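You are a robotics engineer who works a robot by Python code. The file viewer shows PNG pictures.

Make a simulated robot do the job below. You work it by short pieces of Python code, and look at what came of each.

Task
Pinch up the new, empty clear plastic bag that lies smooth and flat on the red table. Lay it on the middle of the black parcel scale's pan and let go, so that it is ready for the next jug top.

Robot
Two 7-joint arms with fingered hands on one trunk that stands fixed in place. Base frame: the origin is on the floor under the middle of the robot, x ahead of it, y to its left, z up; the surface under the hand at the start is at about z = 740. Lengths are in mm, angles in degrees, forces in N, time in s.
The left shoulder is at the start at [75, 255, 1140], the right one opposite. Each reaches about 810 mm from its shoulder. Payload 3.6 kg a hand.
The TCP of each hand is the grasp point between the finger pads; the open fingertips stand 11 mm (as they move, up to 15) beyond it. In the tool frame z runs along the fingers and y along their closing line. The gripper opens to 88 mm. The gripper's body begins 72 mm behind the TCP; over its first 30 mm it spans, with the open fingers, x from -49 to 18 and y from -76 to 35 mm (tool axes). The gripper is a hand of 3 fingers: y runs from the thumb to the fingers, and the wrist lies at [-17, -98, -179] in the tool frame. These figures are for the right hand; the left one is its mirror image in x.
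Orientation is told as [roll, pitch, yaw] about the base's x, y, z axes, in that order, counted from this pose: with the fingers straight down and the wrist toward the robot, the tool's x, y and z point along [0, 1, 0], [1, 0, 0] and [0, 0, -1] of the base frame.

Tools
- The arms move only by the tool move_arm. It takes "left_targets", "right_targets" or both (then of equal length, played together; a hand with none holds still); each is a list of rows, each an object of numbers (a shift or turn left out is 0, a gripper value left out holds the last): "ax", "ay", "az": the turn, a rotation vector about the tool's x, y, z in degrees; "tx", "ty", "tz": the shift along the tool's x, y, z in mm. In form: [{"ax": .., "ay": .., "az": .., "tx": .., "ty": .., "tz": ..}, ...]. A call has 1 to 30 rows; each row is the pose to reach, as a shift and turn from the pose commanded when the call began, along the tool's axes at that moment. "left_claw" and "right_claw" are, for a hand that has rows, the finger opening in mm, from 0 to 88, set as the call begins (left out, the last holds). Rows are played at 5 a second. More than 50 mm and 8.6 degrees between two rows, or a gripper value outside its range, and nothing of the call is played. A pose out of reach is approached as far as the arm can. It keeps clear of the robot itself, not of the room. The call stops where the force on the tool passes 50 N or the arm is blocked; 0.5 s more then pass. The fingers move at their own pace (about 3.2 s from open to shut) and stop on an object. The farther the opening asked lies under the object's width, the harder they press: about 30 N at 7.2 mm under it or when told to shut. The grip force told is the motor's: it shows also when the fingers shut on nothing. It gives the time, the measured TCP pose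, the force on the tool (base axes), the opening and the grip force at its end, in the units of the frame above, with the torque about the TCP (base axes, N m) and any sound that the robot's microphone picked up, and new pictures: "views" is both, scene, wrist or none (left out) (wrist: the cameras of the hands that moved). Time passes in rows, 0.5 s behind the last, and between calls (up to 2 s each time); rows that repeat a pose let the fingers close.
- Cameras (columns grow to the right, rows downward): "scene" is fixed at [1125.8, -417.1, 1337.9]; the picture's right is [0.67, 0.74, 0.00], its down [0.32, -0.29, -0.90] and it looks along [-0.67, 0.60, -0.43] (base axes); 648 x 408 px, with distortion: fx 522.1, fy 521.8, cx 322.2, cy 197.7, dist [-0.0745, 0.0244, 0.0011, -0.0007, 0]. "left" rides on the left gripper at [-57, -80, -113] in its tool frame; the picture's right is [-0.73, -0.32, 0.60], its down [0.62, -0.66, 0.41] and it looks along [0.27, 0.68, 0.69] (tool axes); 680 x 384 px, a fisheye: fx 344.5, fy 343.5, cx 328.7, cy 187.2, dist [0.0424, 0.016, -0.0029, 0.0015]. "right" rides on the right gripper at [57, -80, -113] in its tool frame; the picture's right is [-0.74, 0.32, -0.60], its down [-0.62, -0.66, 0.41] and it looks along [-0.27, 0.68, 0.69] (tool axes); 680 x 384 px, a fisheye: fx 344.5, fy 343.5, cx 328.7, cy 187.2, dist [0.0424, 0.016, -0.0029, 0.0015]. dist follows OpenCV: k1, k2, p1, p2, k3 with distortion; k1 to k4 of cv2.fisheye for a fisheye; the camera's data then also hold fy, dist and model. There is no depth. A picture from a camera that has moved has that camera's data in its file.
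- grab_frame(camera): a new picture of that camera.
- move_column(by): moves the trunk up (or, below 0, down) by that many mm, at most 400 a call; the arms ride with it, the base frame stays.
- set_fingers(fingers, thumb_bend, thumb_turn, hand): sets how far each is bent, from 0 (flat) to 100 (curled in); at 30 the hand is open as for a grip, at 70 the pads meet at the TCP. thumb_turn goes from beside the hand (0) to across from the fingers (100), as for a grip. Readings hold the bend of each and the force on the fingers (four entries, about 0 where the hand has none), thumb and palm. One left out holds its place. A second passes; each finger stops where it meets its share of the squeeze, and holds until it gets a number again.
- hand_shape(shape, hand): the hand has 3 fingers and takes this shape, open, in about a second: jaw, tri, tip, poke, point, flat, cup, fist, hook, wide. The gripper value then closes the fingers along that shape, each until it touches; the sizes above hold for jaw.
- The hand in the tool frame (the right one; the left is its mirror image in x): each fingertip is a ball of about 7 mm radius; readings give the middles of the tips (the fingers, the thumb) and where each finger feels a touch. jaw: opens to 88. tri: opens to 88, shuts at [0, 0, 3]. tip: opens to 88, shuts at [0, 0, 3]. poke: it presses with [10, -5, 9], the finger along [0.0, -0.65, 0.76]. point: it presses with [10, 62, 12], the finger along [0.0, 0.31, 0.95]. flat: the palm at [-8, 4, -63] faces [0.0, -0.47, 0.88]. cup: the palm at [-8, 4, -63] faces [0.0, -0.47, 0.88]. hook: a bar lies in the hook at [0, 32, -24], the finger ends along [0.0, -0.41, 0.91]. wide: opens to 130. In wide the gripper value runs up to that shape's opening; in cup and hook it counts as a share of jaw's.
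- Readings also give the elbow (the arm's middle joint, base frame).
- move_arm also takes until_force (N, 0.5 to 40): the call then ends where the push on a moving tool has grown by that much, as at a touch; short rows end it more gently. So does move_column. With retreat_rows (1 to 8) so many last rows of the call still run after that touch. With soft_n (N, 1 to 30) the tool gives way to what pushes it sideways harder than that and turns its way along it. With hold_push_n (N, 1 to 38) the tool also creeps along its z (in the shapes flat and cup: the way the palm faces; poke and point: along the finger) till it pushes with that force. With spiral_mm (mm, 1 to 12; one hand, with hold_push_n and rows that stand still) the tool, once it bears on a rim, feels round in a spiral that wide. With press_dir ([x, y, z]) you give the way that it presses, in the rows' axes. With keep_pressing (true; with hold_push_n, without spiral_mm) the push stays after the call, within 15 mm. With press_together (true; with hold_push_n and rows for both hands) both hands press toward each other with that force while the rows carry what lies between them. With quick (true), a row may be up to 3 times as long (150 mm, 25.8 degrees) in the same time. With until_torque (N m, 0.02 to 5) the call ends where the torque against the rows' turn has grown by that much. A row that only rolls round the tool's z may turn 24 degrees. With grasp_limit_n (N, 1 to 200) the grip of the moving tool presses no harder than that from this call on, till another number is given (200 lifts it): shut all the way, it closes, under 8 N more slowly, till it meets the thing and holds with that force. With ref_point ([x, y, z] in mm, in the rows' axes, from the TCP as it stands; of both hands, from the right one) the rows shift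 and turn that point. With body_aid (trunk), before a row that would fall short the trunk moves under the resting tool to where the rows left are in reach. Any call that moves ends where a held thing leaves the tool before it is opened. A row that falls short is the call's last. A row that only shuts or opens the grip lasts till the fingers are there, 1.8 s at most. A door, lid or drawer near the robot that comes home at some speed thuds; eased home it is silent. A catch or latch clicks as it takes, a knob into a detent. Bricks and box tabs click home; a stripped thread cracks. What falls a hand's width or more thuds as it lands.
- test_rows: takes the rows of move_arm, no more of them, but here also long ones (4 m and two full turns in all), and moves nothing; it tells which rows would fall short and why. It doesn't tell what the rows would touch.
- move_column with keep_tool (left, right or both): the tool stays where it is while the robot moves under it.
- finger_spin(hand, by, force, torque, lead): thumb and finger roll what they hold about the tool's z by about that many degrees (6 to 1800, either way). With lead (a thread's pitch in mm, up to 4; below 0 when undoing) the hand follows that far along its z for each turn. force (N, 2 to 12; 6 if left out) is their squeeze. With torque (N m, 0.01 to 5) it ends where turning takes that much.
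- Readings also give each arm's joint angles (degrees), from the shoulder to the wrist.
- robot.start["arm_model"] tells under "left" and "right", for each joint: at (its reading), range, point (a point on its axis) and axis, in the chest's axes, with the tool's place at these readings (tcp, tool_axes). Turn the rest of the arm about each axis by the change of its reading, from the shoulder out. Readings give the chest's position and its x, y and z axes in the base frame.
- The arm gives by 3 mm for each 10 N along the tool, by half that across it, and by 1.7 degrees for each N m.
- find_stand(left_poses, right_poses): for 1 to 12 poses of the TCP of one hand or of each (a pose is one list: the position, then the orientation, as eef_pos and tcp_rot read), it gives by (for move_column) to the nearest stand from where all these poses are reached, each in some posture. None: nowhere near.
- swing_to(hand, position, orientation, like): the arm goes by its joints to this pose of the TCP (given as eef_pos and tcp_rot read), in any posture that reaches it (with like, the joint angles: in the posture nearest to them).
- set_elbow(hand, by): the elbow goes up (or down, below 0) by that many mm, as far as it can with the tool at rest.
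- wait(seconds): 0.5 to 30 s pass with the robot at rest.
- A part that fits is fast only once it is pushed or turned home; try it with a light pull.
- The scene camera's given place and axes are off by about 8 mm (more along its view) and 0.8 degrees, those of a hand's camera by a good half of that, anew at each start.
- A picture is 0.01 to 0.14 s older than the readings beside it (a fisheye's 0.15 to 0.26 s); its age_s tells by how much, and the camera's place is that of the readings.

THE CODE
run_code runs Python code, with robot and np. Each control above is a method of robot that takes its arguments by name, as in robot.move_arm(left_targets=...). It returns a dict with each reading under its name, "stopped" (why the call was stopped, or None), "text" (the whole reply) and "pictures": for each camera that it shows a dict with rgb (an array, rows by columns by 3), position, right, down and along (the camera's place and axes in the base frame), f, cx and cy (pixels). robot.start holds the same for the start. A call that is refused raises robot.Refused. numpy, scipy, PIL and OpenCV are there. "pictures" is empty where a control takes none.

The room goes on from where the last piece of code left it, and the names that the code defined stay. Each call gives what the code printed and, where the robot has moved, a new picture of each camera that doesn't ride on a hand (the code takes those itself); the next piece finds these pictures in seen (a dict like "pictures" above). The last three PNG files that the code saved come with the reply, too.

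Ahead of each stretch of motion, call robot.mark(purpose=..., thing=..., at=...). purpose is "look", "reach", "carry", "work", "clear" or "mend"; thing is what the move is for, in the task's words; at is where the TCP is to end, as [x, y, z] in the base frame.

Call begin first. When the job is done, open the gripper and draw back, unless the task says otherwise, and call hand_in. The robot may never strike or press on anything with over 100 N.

Request:
begin()

```text
The code runs in /workdir/runs/start0.
t: 0.0
left_eef_pos: [325.9, 429.0, 937.5]
left_tcp_rot: [0.1, 0.1, 0.0]
left_force: [0.5, 0.9, 0.1]
left_moment: [0.0, -0.01, -0.03]
left_finger_gap: 87.6
left_finger_force: 0.2
left_shape: jaw
left_bend: [30.0, 30.0, 97.0]
left_finger forces: [0.1, 0.0, 0.0, 0.0, 0.1, 0.1]
left_fingertips: [[-10.4, 51.8, 3.6], [10.5, 50.5, 3.3], [0.3, -50.5, 0.2]]
left_joint angles: [-23.4, 46.9, 51.3, 143.8, 63.2, -88.7, 15.9]
left_elbow: [-13.9, 501.6, 960.6]
right_eef_pos: [528.9, 14.9, 953.0]
right_tcp_rot: [-0.1, 0.1, 0.0]
right_force: [-0.1, 0.4, 0.2]
right_moment: [0.01, 0.01, 0.0]
right_finger_gap: 87.8
right_finger_force: 0.1
right_shape: jaw
right_bend: [30.0, 30.0, 97.0]
right_finger forces: [0.0, 0.0, 0.0, 0.0, 0.0, 0.0]
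right_fingertips: [[10.3, 51.1, 3.3], [-9.7, 50.6, 2.9], [0.5, -51.6, 1.3]]
right_joint angles: [56.9, -6.1, -43.9, 99.5, 4.0, -112.0, 45.7]
right_elbow: [321.1, -204.3, 953.5]
trunk travel left (down, up): [-284.0, 474.0]
chest position: [60.2, 2.7, 1142.9]
chest axes: [[0.9893, -0.0004, -0.146], [0.0002, 1.0, -0.0014], [0.146, 0.0013, 0.9893]]
at 0 s; pictures: scene
```

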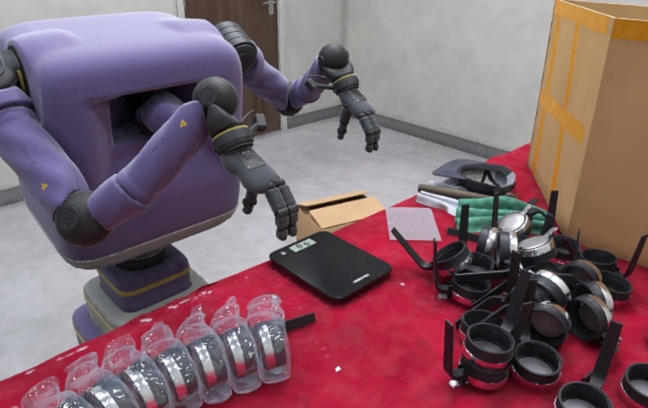

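```python
from PIL import Image
import cv2, json
print(robot.start.keys())
P={}
for c in ['scene','left','right']:
    r=robot.grab_frame(camera=c)
    p=r['pictures'][c]; P[c]=p
    print(c,{k:v for k,v in p.items() if k!='rgb'})
    if c=='scene':
        im=Image.fromarray(p['rgb']); im.crop((250,150,530,330)).resize((1400,900),Image.BICUBIC).save('s.png')
    else:
        Image.fromarray(p['rgb']).resize((1360,768),Image.BICUBIC).save(c+'.png')
print(robot.start['arm_model'])
```

```text
dict_keys(['stopped', 'text', 't', 'left_eef_pos', 'left_tcp_rot', 'left_force', 'left_moment', 'left_finger_gap', 'left_finger_force', 'left_shape', 'left_bend', 'left_finger forces', 'left_fingertips', 'left_joint angles', 'left_elbow', 'right_eef_pos', 'right_tcp_rot', 'right_force', 'right_moment', 'right_finger_gap', 'right_finger_force', 'right_shape', 'right_bend', 'right_finger forces', 'right_fingertips', 'right_joint angles', 'right_elbow', 'trunk travel left (down, up)', 'chest position', 'chest axes', 'pictures', 'arm_model'])
scene {'position': array([1125.8, -417.1, 1337.9]), 'right': array([0.6691, 0.7432, 0.    ]), 'down': array([ 0.3178, -0.2861, -0.904 ]), 'along': array([-0.6718,  0.6048, -0.4276]), 'f': 522.1, 'cx': 322.2, 'cy': 197.7, 'fy': 521.8, 'dist': array([-0.0745,  0.0244,  0.0011, -0.0007,  0.    ]), 'model': 'radial', 'age_s': 0.11}
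left {'position': array([ 245. ,  372. , 1049.1]), 'right': array([-0.3191, -0.7357, -0.5974]), 'down': array([-0.6648,  0.623 , -0.4121]), 'along': array([ 0.6755,  0.2656, -0.6879]), 'f': 344.5, 'cx': 328.7, 'cy': 187.2, 'fy': 343.5, 'dist': array([ 0.0424,  0.016 , -0.0029,  0.0015]), 'model': 'fisheye', 'age_s': 0.164}
right {'position': array([ 448.4,   70.3, 1066. ]), 'right': array([ 0.3182, -0.7347,  0.5992]), 'down': array([-0.6664, -0.6228, -0.4098]), 'along': array([ 0.6743, -0.2689, -0.6878]), 'f': 344.5, 'cx': 328.7, 'cy': 187.2, 'fy': 343.5, 'dist': array([ 0.0424,  0.016 , -0.0029,  0.0015]), 'model': 'fisheye', 'age_s': 0.204}
{'left': {'at': [-23.39, 46.92, 51.28, 143.8, 63.24, -88.74, 15.91], 'range': [[-66.0, 170.0], [-23.0, 147.0], [-147.0, 147.0], [2.0, 144.0], [-164.0, 164.0], [-115.0, 115.0], [-172.0, 172.0]], 'point': [[16.8, 185.0, 0.8], [16.8, 253.1, 0.9], [-8.5, 321.5, -57.8], [-44.0, 496.7, -186.6], [33.7, 496.5, -129.1], [168.8, 442.6, 2.0], [208.0, 442.6, -36.5]], 'axis': [[0.0002, -1.0, -0.0013], [0.9189, 0.0007, -0.3945], [0.2696, -0.7311, 0.6267], [0.5368, -0.4262, -0.7281], [-0.6898, 0.2753, -0.6697], [-0.1921, -0.9613, -0.1974], [-0.7131, -0.0014, 0.701]], 'slides': [False, False, False, False, False, False, False], 'tcp': [292.0, 426.1, -160.5], 'tool_axes': [[0.0, 1.0, 0.002], [0.989, -0.0003, 0.1477], [0.1477, 0.002, -0.989]]}, 'right': {'at': [56.91, -6.11, -43.95, 99.45, 3.99, -111.95, 45.67], 'range': [[-66.0, 170.0], [-23.0, 147.0], [-147.0, 147.0], [2.0, 144.0], [-164.0, 164.0], [-115.0, 115.0], [-172.0, 172.0]], 'point': [[16.9, -188.1, 0.3], [16.9, -256.2, 0.2], [95.0, -246.1, -50.4], [286.8, -202.6, -149.6], [329.7, -135.1, -95.2], [366.5, -5.4, 46.8], [405.7, -5.4, 8.3]], 'axis': [[0.0002, -1.0, -0.0013], [-0.5437, 0.001, -0.8393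], [0.8345, 0.1073, -0.5404], [0.4418, -0.7165, 0.5399], [0.1877, 0.6623, 0.7253], [0.5017, -0.6995, 0.5088], [0.713, 0.0013, -0.7012]], 'slides': [False, False, False, False, False, False, False], 'tcp': [489.6, 11.6, -115.7], 'tool_axes': [[-0.0002, 1.0, 0.0016], [0.9891, 0.0, 0.1474], [0.1474, 0.0017, -0.9891]]}}
at 0 s; pictures: s.png, left.png, right.png
```

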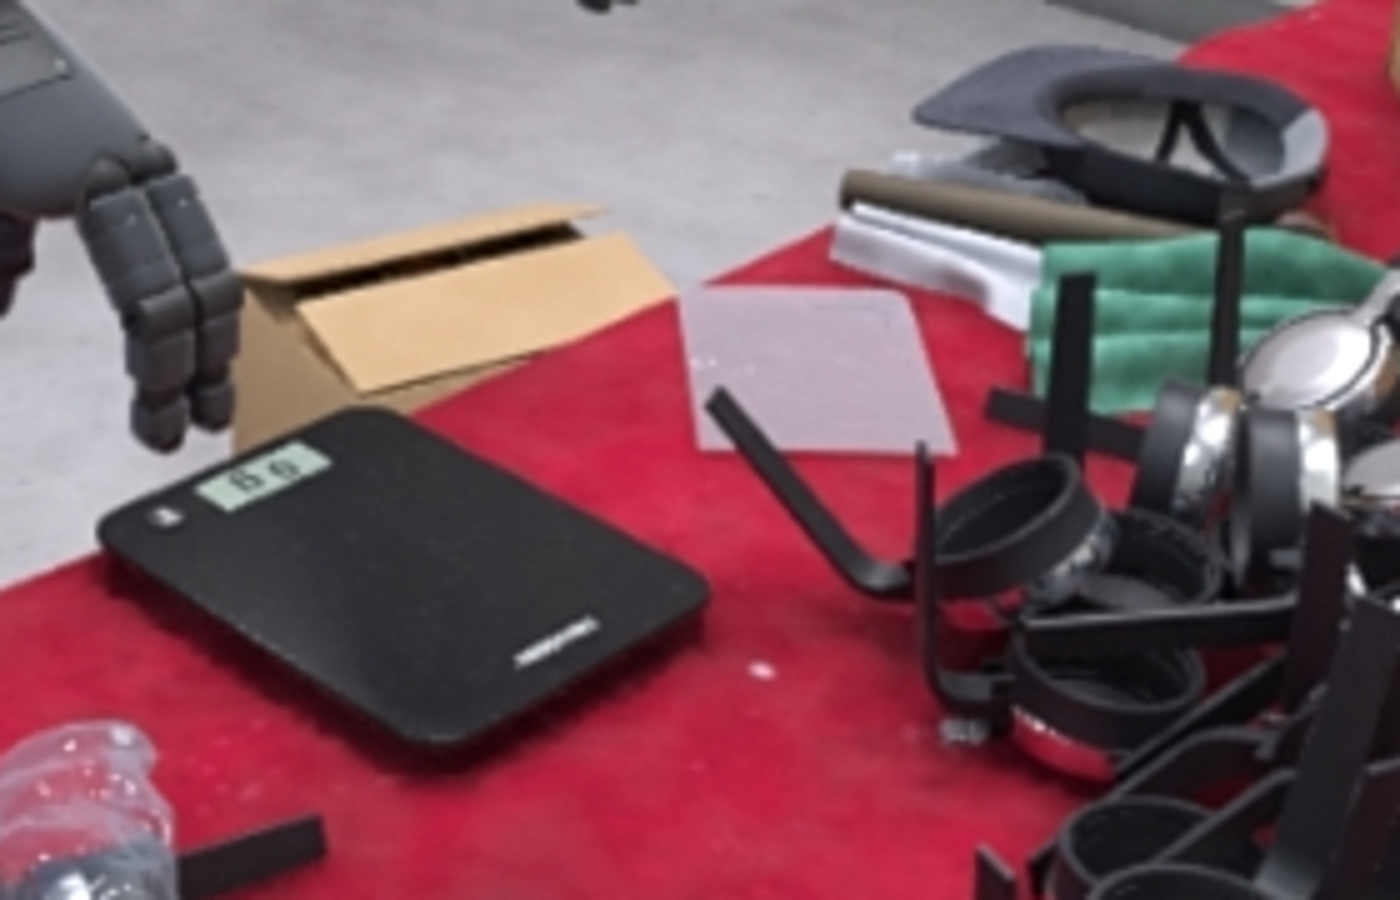

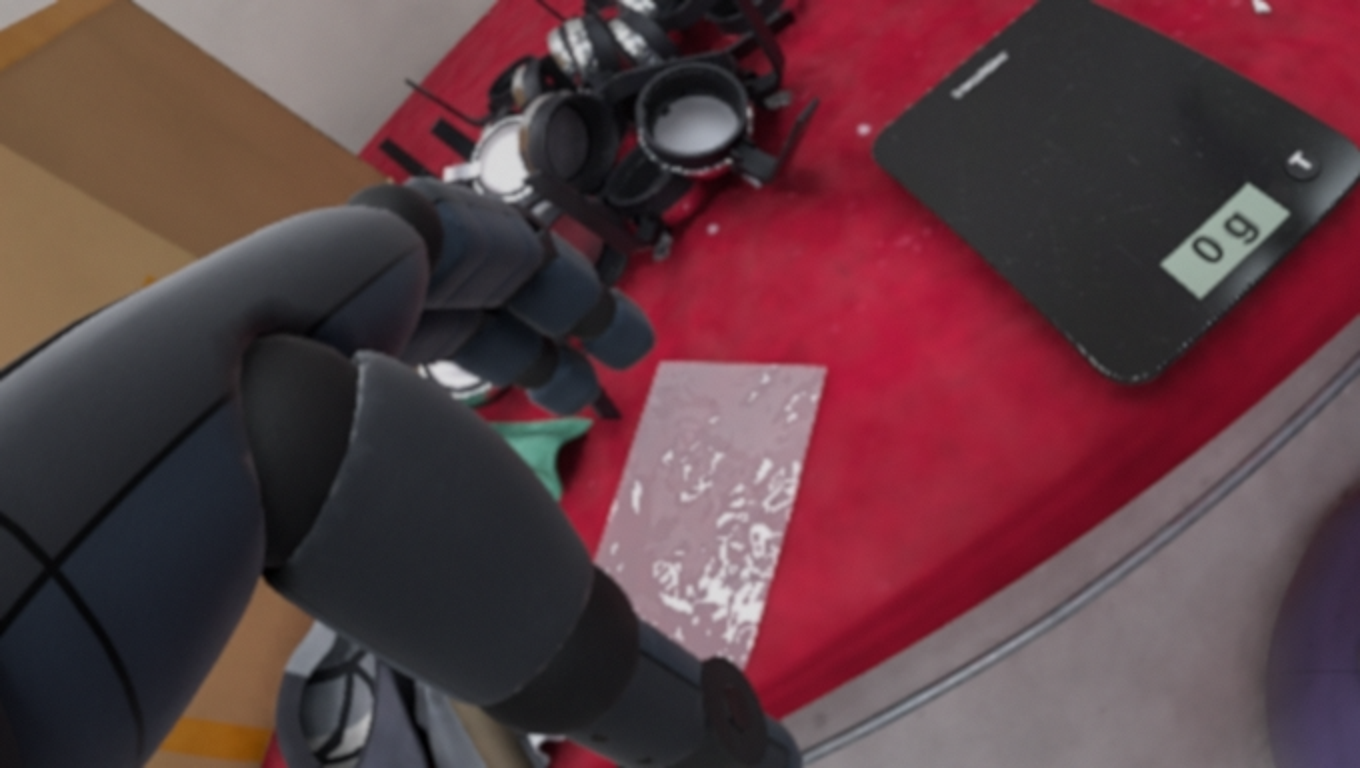

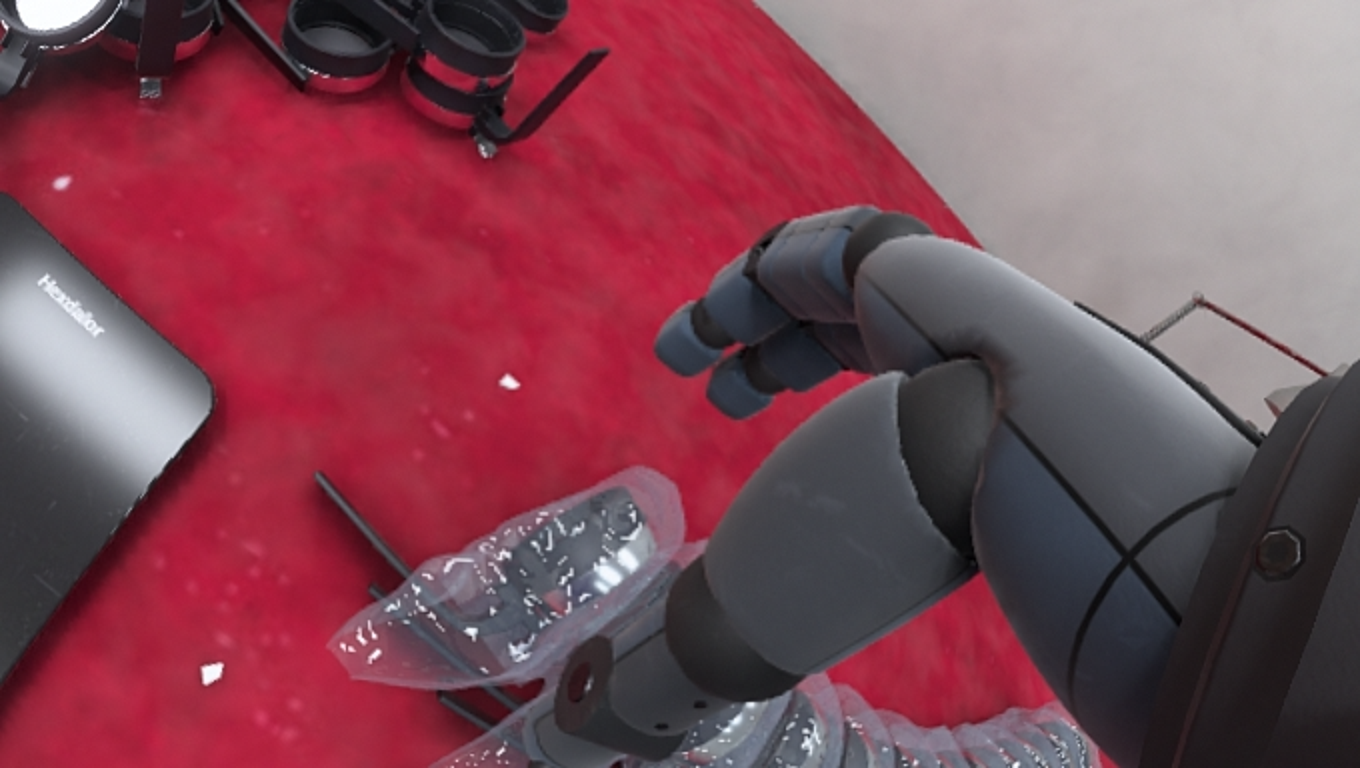

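```python
def ray(p,u,v):
    K=np.array([[p['f'],0,p['cx']],[0,p['fy'],p['cy']],[0,0,1.]])
    pt=np.array([[[u,v]]],float)
    if p['model']=='fisheye': n=cv2.fisheye.undistortPoints(pt,K,np.array(p['dist'],float))[0,0]
    else: n=cv2.undistortPoints(pt,K,np.array(p['dist'],float))[0,0]
    d=p['right']*n[0]+p['down']*n[1]+p['along']
    return np.array(p['position'],float),d/np.linalg.norm(d)
def onz(p,u,v,z):
    o,d=ray(p,u,v); return o+d*(z-o[2])/d[2]
def proj(p,X):
    X=np.asarray(X,float).reshape(-1,3)-p['position']
    c=np.stack([X@p['right'],X@p['down'],X@p['along']],1)
    if p['model']=='fisheye':
        r=np.hypot(c[:,0],c[:,1]); th=np.arctan2(r,c[:,2]); k=p['dist']
        td=th*(1+k[0]*th**2+k[1]*th**4+k[2]*th**6+k[3]*th**8)
        return np.stack([p['f']*td*c[:,0]/r+p['cx'],p['fy']*td*c[:,1]/r+p['cy']],1)
    K=np.array([[p['f'],0,p['cx']],[0,p['fy'],p['cy']],[0,0,1.]])
    return cv2.projectPoints(c,np.zeros(3),np.zeros(3),K,np.array(p['dist'],float))[0][:,0]
def tri(*obs):
    A=np.zeros((3,3));b=np.zeros(3);R=[]
    for p,u,v in obs:
        o,d=ray(p,u,v);M=np.eye(3)-np.outer(d,d);A+=M;b+=M@o;R.append((o,M))
    X=np.linalg.solve(A,b)
    return X.round(1),[round(float(np.linalg.norm(M@(X-o))),1) for o,M in R]
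def ortho(p,z,x0,x1,y0,y1,s=2,grid=50):
    # up = +x, left = +y
    xs=np.arange(x1,x0,-1/s); ys=np.arange(y1,y0,-1/s)
    Y,X=np.meshgrid(ys,xs)
    uv=proj(p,np.stack([X.ravel(),Y.ravel(),np.full(X.size,z)],1)).astype(np.float32)
    im=cv2.remap(p['rgb'],uv[:,0].reshape(X.shape),uv[:,1].reshape(X.shape),cv2.INTER_CUBIC).copy()
    for x in range(int(np.ceil(x0/grid)*grid),x1,grid):
        r=int((x1-x)*s); ov=im.copy(); cv2.line(ov,(0,r),(im.shape[1],r),(255,255,0),1); im=cv2.addWeighted(ov,.35,im,.65,0); cv2.putText(im,str(x),(2,r-2),0,.45,(255,255,0),1)
    for y in range(int(np.ceil(y0/grid)*grid),y1,grid):
        c=int((y1-y)*s); ov=im.copy(); cv2.line(ov,(c,0),(c,im.shape[0]),(255,255,0),1); im=cv2.addWeighted(ov,.35,im,.65,0); cv2.putText(im,str(y),(c+2,12),0,.45,(255,255,0),1)
    return im
S=lambda u,v:(P['scene'],250+(u+.5)/5-.5,150+(v+.5)/5-.5)
L=lambda u,v:(P['left'],(u+.5)/2-.5,(v+.5)/2-.5)
Rr=lambda u,v:(P['right'],(u+.5)/2-.5,(v+.5)/2-.5)
print('bag near corner',tri(S(699,450),L(826,367)))
print('bag corner 2',tri(S(958,455),L(660,361)))
print('speck',tri(S(761,669),L(864,129),Rr(62,183)), tri(L(864,129),Rr(62,183)))
print('disp',tri(S(196,488),L(1290,214)),tri(S(224,511),L(1248,183)),tri(S(331,463),L(1160,264)),tri(S(299,441),L(1201,298)))
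print('logo',tri(S(556,643),L(980,75),Rr(71,306)))
for q in [(699,450),(958,455),(903,291),(677,286)]: print(onz(*S(*q),740).round())
for q in [(826,367),(660,361)]: print(onz(*L(*q),740).round())
for c in P: Image.fromarray(ortho(P[c],740,200,700,-50,650,s=1.8)).save('o_'+c+'.png')
```

```text
bag near corner (array([461.5, 395. , 744.3]), [6.0, 6.0])
bag corner 2 (array([544.4, 477.9, 746.4]), [6.1, 6.1])
speck (array([594.3, 280.6, 743. ]), [4.8, 3.9, 1.8]) (array([598.1, 283.1, 740.5]), [0.8, 0.8])
disp (array([354.2, 182.1, 758.2]), [1.4, 1.4]) (array([378.5, 180.2, 758.1]), [3.1, 3.1]) (array([378.4, 241.9, 758.1]), [3.7, 3.7]) (array([353.8, 242.7, 758.4]), [2.4, 2.4])
logo (array([545.1, 213.2, 760.7]), [4.4, 2.9, 2.1])
[457. 393. 740.]
[540. 477. 740.]
[418. 595. 740.]
[336. 512. 740.]
[470. 400. 740.]
[557. 486. 740.]
at 0 s; pictures: o_scene.png, o_left.png, o_right.png
```

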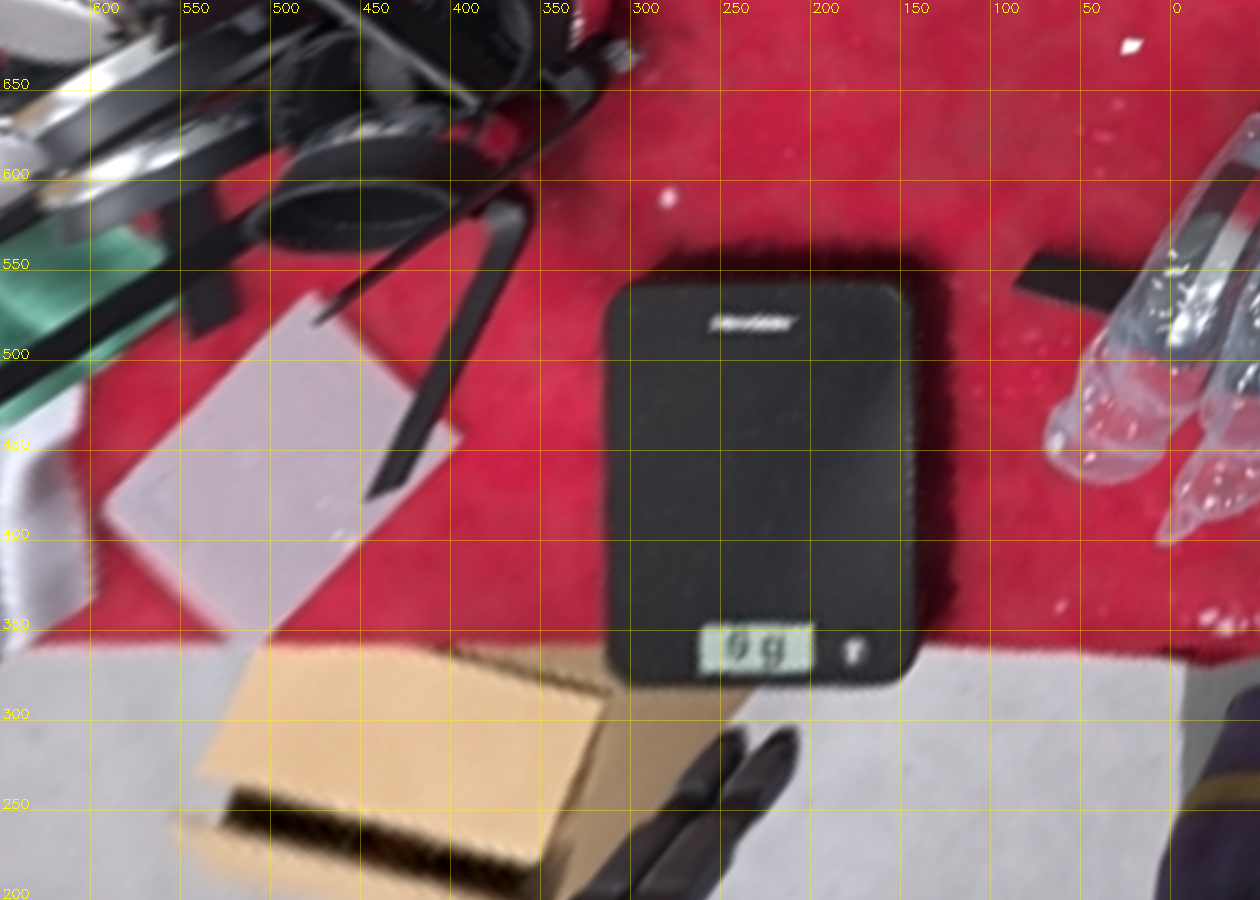

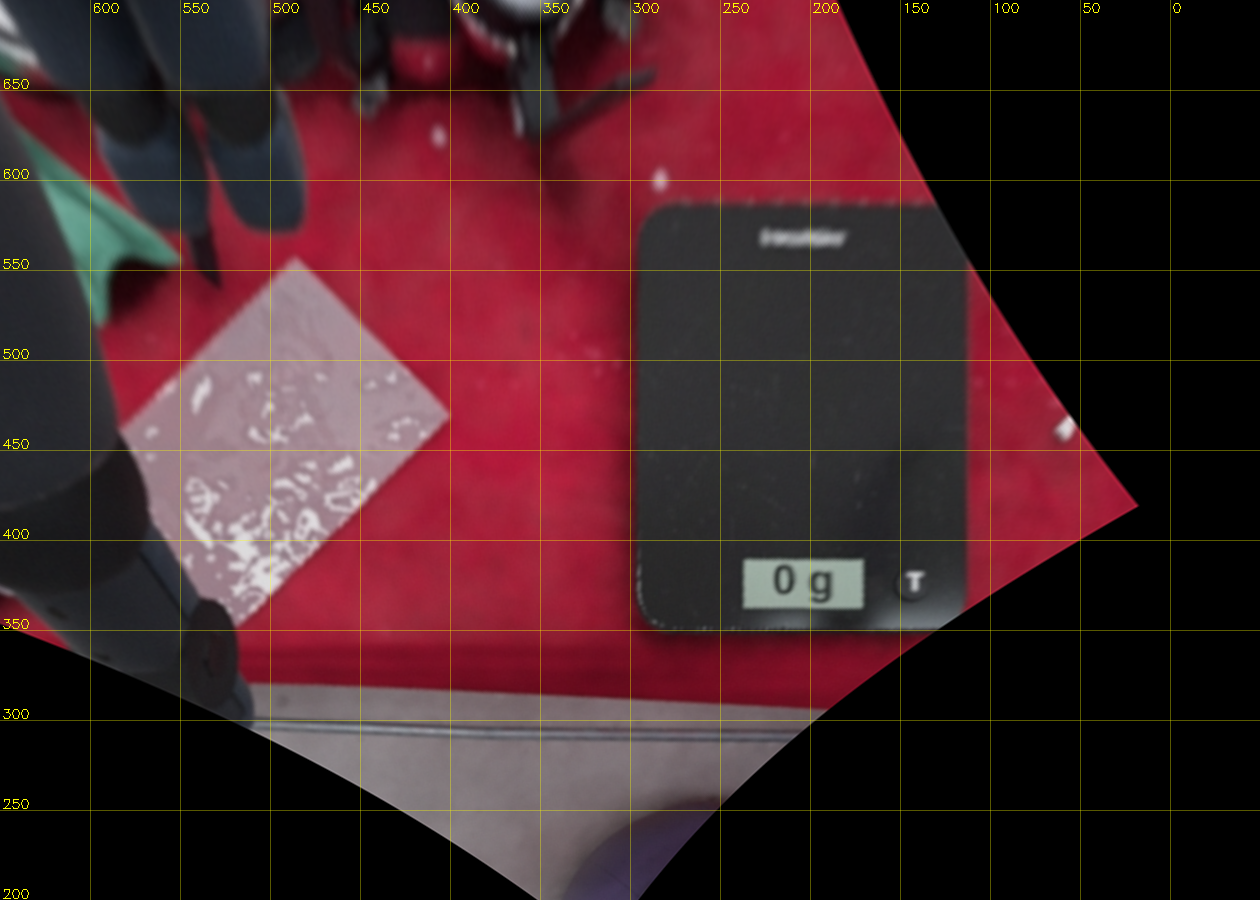

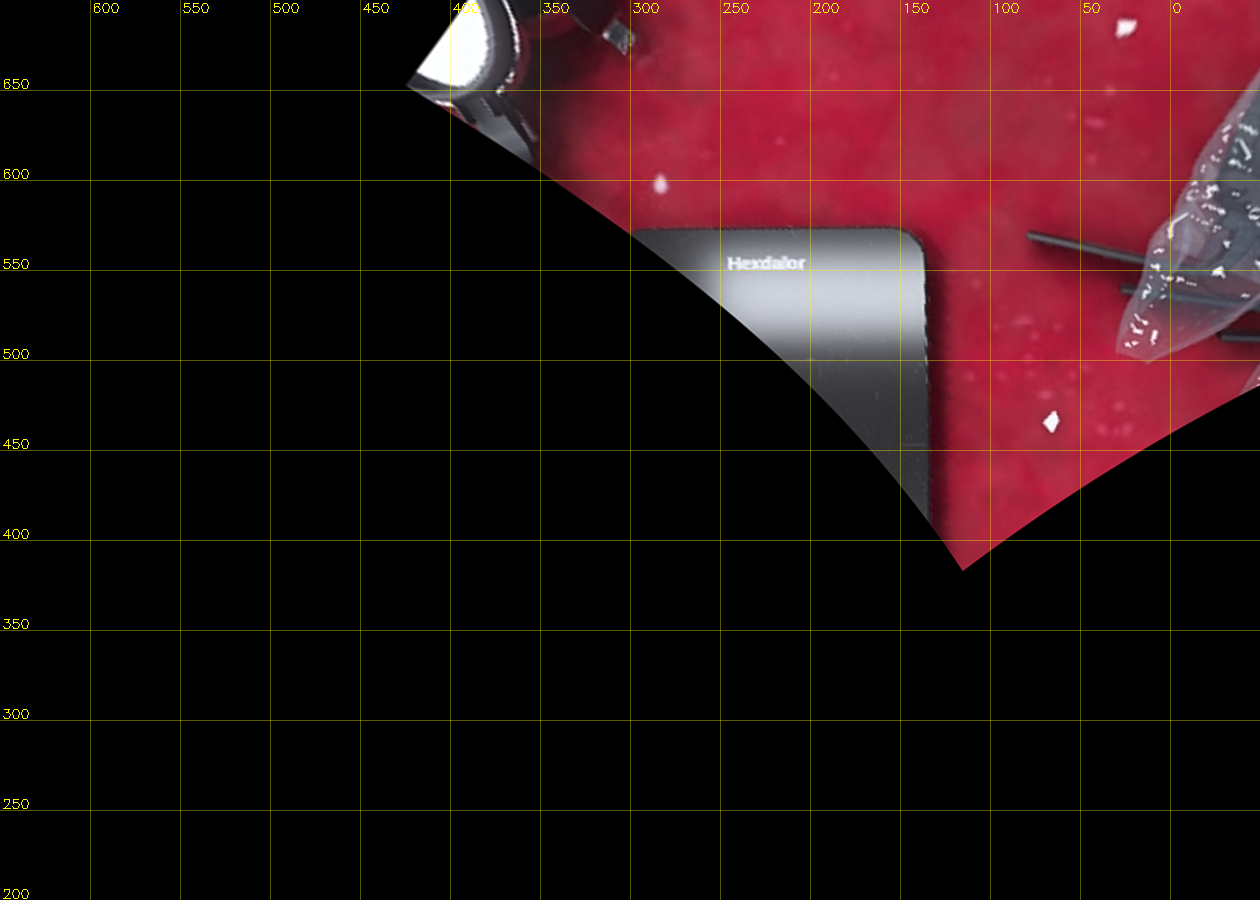

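```python
from scipy.spatial.transform import Rotation as Rot, Slerp
R0=np.array([[0,1,0],[1,0,0],[0,0,-1.]]).T
def Rm(rpy): return Rot.from_euler('xyz',rpy,degrees=True).as_matrix()@R0
def rows_from(p0,r0,poses):
    A=Rm(r0); out=[]
    for p,r in poses:
        t=A.T@(np.array(p,float)-p0); a=Rot.from_matrix(A.T@Rm(r)).as_rotvec(degrees=True)
        out.append(dict(tx=float(t[0]),ty=float(t[1]),tz=float(t[2]),ax=float(a[0]),ay=float(a[1]),az=float(a[2])))
    return out
def bez(pts,r0,r1,n):
    pts=[np.array(p,float) for p in pts]; out=[]
    for i in range(1,n+1):
        s=i/n; s=0.5-0.5*np.cos(np.pi*s); q=pts
        while len(q)>1: q=[a*(1-s)+b*s for a,b in zip(q,q[1:])]
        out.append((q[0],np.array(r0,float)*(1-s)+np.array(r1,float)*s))
    return out
def show(r):
    print({k:r[k] for k in r if k in('t','stopped') or (k.startswith('left') and 'shape' not in k)})
    extra=[l for l in r['text'].split('\n') if not l.startswith(('left','right','t:','chest','trunk'))]
    print(extra)
print('handle tip',tri(S(717,395),L(815,101)))
print('flat handle',tri(S(987,405),L(612,418)))
print('green',tri(S(1045,412),L(590,422)))
Image.fromarray(np.hstack([ortho(P[c],759,320,600,100,330,s=2) for c in P])).save('pan.png')
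st=robot.start
p0=np.array(st['left_eef_pos']); r0=st['left_tcp_rot']
path=bez([p0,[440,470,920],[471,477,815]],r0,[0,0,-45],11)
rows=rows_from(p0,r0,path)
print(robot.test_rows(left_targets=rows)['text'])
print(robot.test_rows(left_targets=rows_from(p0,r0,path+[([471,477,748],[0,0,-45]),([471,477,890],[0,0,-45]),([400,213,890],[0,0,0]),([500,213,770],[0,0,0]),([480,260,900],[0,0,0])]))['text'])
```

```text
handle tip (array([533.8, 311.7, 831.2]), [2.5, 2.5])
flat handle (array([528.5, 522. , 750.4]), [6.8, 6.8])
green (array([545.8, 543.1, 744.8]), [5.3, 5.3])
every row is in reach
left fingertips at the last pose, as now bent (base frame): [[500.0, 432.0, 814.0], [514.0, 447.0, 814.0], [435.0, 512.0, 815.0]]
left hand would fall short: row 14 (row 14: joint 4 at its end (1 is at the shoulder); short by 20.0 mm and 3.0 degrees; another posture of the arm reaches the last pose; with body_aid the robot looks for a place from which the rows are in reach)
left fingertips at the last pose, as now bent (base frame): [[530.0, 249.0, 899.0], [530.0, 269.0, 899.0], [428.0, 259.0, 901.0]]
at 0 s; pictures: scene, pan.png
```

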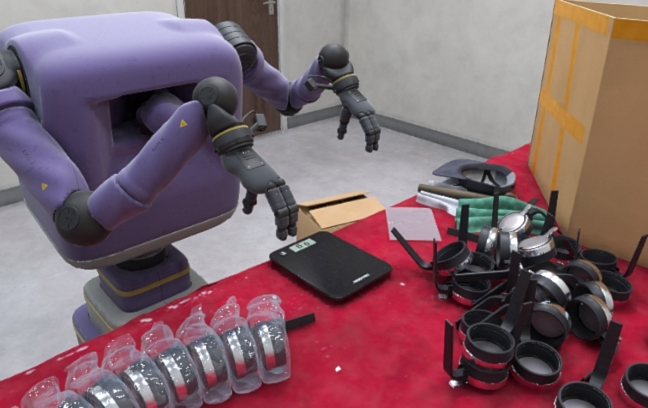

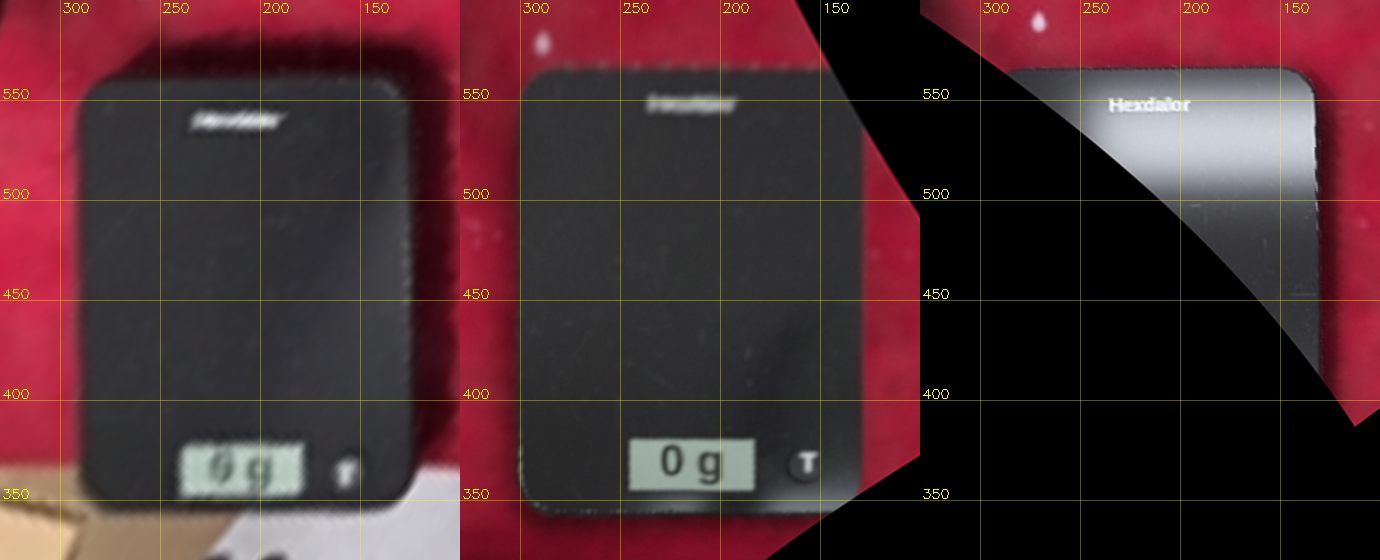

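```python
robot.mark(purpose="reach",thing="clear plastic bag",at=[471,477,752])
path=bez([p0,[460,475,915],[471,477,785]],r0,[0,0,-45],11)
r=robot.move_arm(left_targets=rows_from(p0,r0,path),left_claw=50,views='both')
show(r)
cp,cr=path[-1]
A=robot.grab_frame(camera='left')['pictures']['left']
Image.fromarray(A['rgb']).resize((1360,768),Image.BICUBIC).save('left.png')
Image.fromarray(ortho(A,740,320,600,350,640,s=3)).save('o.png')
```

```text
{'stopped': None, 't': 3.4, 'left_eef_pos': [470.4, 475.5, 787.1], 'left_tcp_rot': [0.0, 0.0, -45.2], 'left_force': [0.1, 0.0, -0.1], 'left_moment': [-0.01, 0.04, 0.0], 'left_finger_gap': 49.2, 'left_finger_force': 0.0, 'left_bend': [48.0, 47.0, 100.0], 'left_finger forces': [0.1, 0.1, 0.0, 0.1, 0.1, 0.1], 'left_fingertips': [[-10.4, 31.8, 2.4], [10.1, 32.3, 3.2], [0.2, -32.7, 3.1]], 'left_joint angles': [14.5, 58.0, -2.9, 85.4, 86.8, -67.1, -53.2], 'left_elbow': [122.0, 516.9, 976.4], "left joints allow a turn about the tool's z of": [130.0, -140.0]}
[]
at 3 s; pictures: scene, left.png, o.png
```

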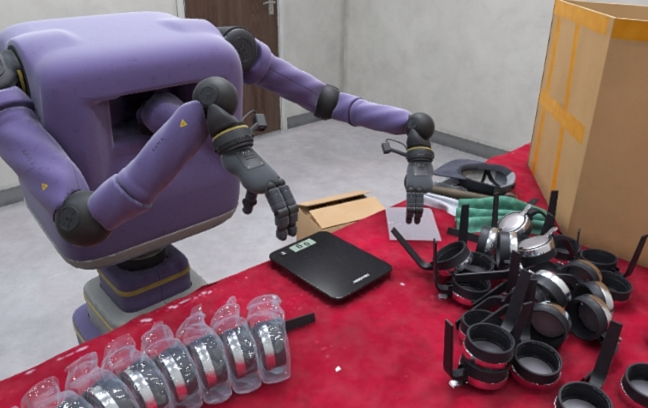

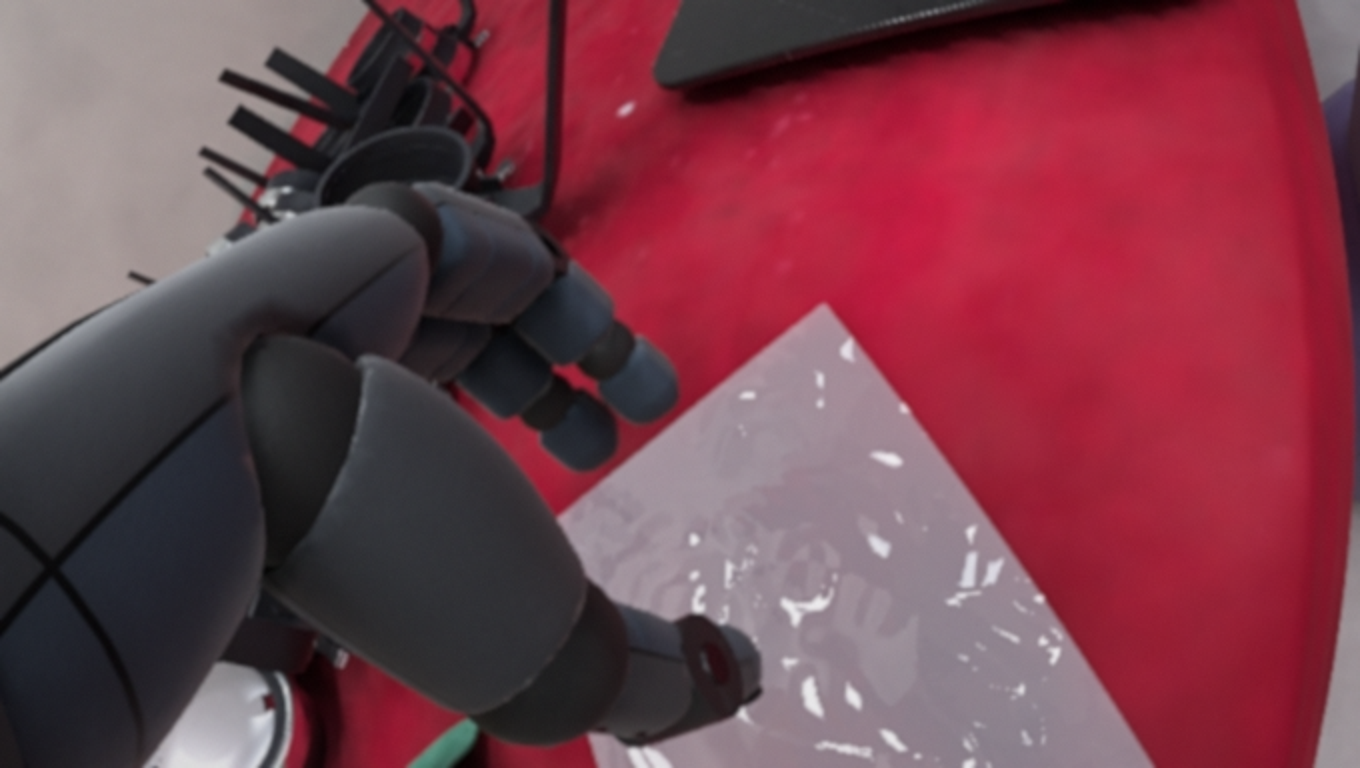

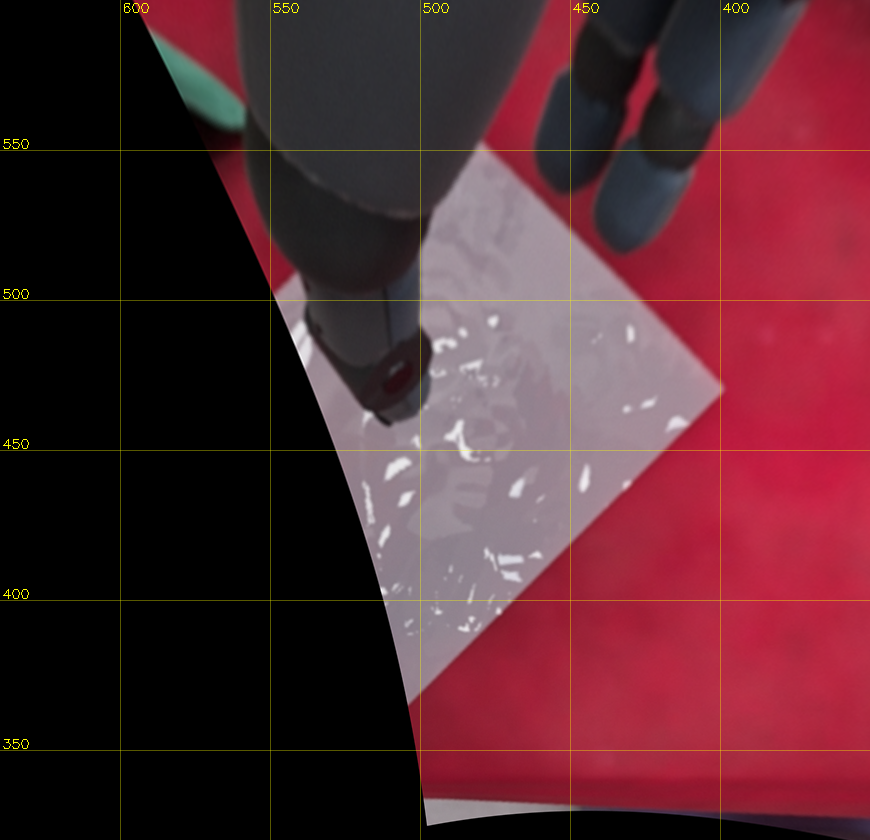

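```python
robot.mark(purpose="reach",thing="clear plastic bag",at=[475,479,750])
path=[([471+4*min(1,(i+1)/4),477+2*min(1,(i+1)/4),z],[0,0,-45]) for i,z in enumerate([780,775,770,765,761,758,756,754,752,750,748,746,744,742])]
r=robot.move_arm(left_targets=rows_from(cp,cr,path),until_force=3,views='both')
show(r); print(r['text'][:300])
A=robot.grab_frame(camera='left')['pictures']['left']
Image.fromarray(A['rgb']).resize((1360,768),Image.BICUBIC).save('left.png')
```

```text
{'stopped': "stopped in row 12 (left hand): the force on the tool changed by as much as was asked; the commanded pose now lies on the row's line, as far along as the tool got", 't': 6.4, 'left_eef_pos': [475.6, 477.9, 751.4], 'left_tcp_rot': [0.0, -0.1, -45.2], 'left_force': [-0.7, -0.5, 0.3], 'left_moment': [-0.04, 0.03, 0.01], 'left_finger_gap': 49.2, 'left_finger_force': 0.0, 'left_bend': [48.0, 47.0, 100.0], 'left_finger forces': [0.0, 0.0, 0.0, 0.0, 0.0, 0.0], 'left_fingertips': [[-10.4, 31.8, 2.4], [10.1, 32.3, 3.2], [0.2, -32.7, 3.1]], 'left_joint angles': [17.0, 54.3, -5.6, 79.1, 85.3, -65.5, -58.2], 'left_elbow': [131.4, 504.4, 958.8], "left joints allow a turn about the tool's z of": [120.0, -260.0]}
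["stopped in row 12 (left hand): the force on the tool changed by as much as was asked; the commanded pose now lies on the row's line, as far along as the tool got"]
t: 6.4
left_eef_pos: [475.6, 477.9, 751.4]
left_tcp_rot: [0.0, -0.1, -45.2]
left_force: [-0.7, -0.5, 0.3]
left_moment: [-0.04, 0.03, 0.01]
left_finger_gap: 49.2
left_finger_force: 0.0
left_shape: jaw
left_bend: [48.0, 47.0, 100.0]
left_finger forces: [0.0, 0.0, 0.0, 0.0, 0.0, 0.0]
left_fingertips: [
at 6 s; pictures: scene, left.png
```

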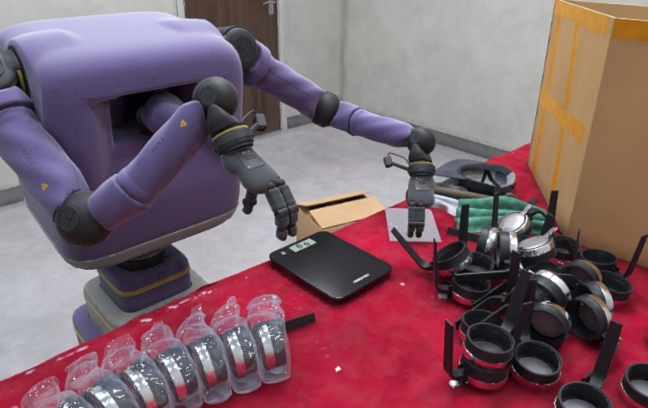

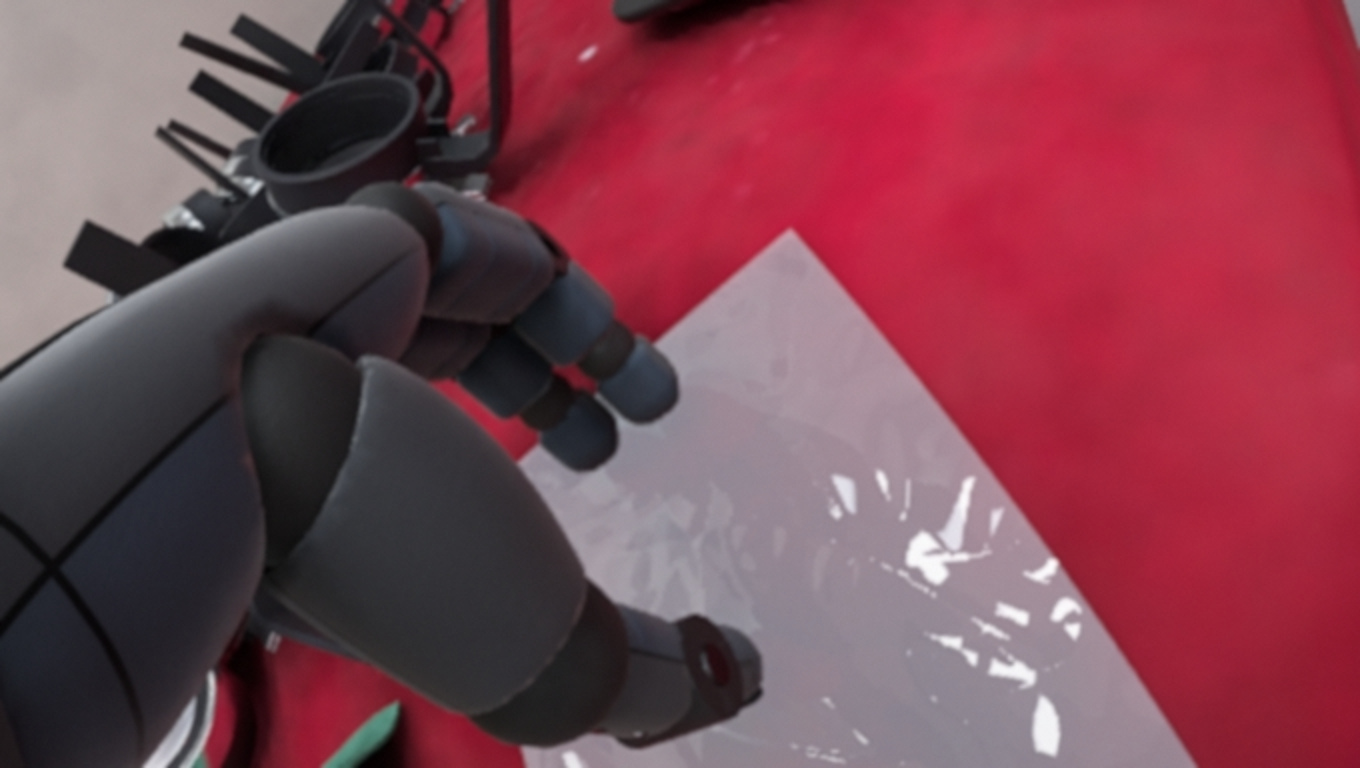

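```python
robot.mark(purpose="work",thing="clear plastic bag",at=[475,478,750])
r=robot.move_arm(left_targets=[dict(tz=1.0)]*4,hold_push_n=6,keep_pressing=True)
show(r)
```

```text
{'stopped': None, 't': 7.6, 'left_eef_pos': [475.2, 478.0, 751.2], 'left_tcp_rot': [0.1, -0.3, -45.2], 'left_force': [-0.1, -0.5, 7.0], 'left_mean force': [0.53, -0.23, 6.34], 'left_still pressing with': 6, 'left_moment': [0.05, 0.05, -0.01], 'left_finger_gap': 49.9, 'left_finger_force': 0.1, 'left_bend': [47.0, 47.0, 100.0], 'left_finger forces': [0.1, 0.1, 0.0, 0.0, 0.1, 0.0], 'left_fingertips': [[-10.4, 31.8, 2.4], [10.1, 32.3, 3.2], [0.2, -32.7, 3.1]], 'left_joint angles': [16.8, 54.2, -5.5, 79.1, 85.3, -65.4, -58.4], 'left_elbow': [129.9, 507.8, 960.1], "left joints allow a turn about the tool's z of": [120.0, -260.0]}
[]
at 8 s; pictures: scene
```

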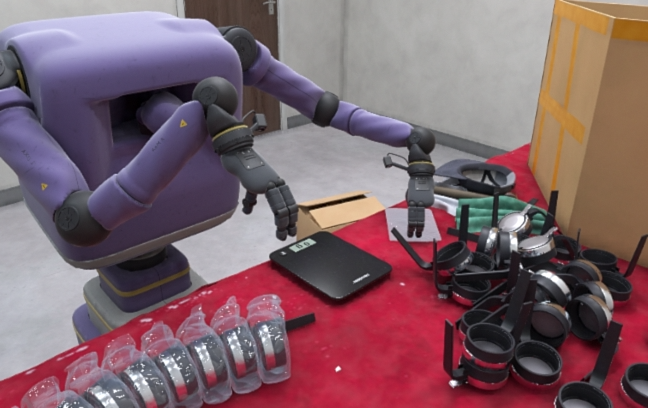

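```python
robot.mark(purpose="work",thing="clear plastic bag",at=[475,478,750])
r=robot.move_arm(left_targets=[dict(tz=0.0)]*10,left_claw=0,hold_push_n=6,views='both')
show(r)
def look(box=(330,130,510,270),k=7):
    global A,Sx
    A=robot.grab_frame(camera='left')['pictures']['left']
    Sx=robot.grab_frame(camera='scene')['pictures']['scene']
    Image.fromarray(A['rgb']).resize((1360,768),Image.BICUBIC).save('left.png')
    Image.fromarray(Sx['rgb']).crop(box).resize(((box[2]-box[0])*k,(box[3]-box[1])*k),Image.BICUBIC).save('s.png')
look()
```

```text
{'stopped': None, 't': 12.3, 'left_eef_pos': [476.1, 478.4, 750.2], 'left_tcp_rot': [0.2, -0.2, -45.2], 'left_force': [-0.1, 0.4, 5.9], 'left_mean force': [0.85, 0.56, 5.52], 'left_moment': [0.03, 0.04, -0.02], 'left_finger_gap': 0.0, 'left_finger_force': 30.0, 'left_bend': [74.0, 66.0, 100.0], 'left_finger forces': [0.0, 0.0, 0.0, 0.0, 0.0, 0.0], 'left_fingertips': [[-10.2, -2.9, 2.2], [10.9, -3.2, 3.0], [1.2, -10.3, 1.9]], 'left_joint angles': [17.0, 54.1, -5.6, 78.9, 85.2, -65.4, -58.4], 'left_elbow': [130.1, 505.7, 961.4], "left joints allow a turn about the tool's z of": [120.0, -260.0]}
[]
at 12 s; pictures: scene, left.png, s.png
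```

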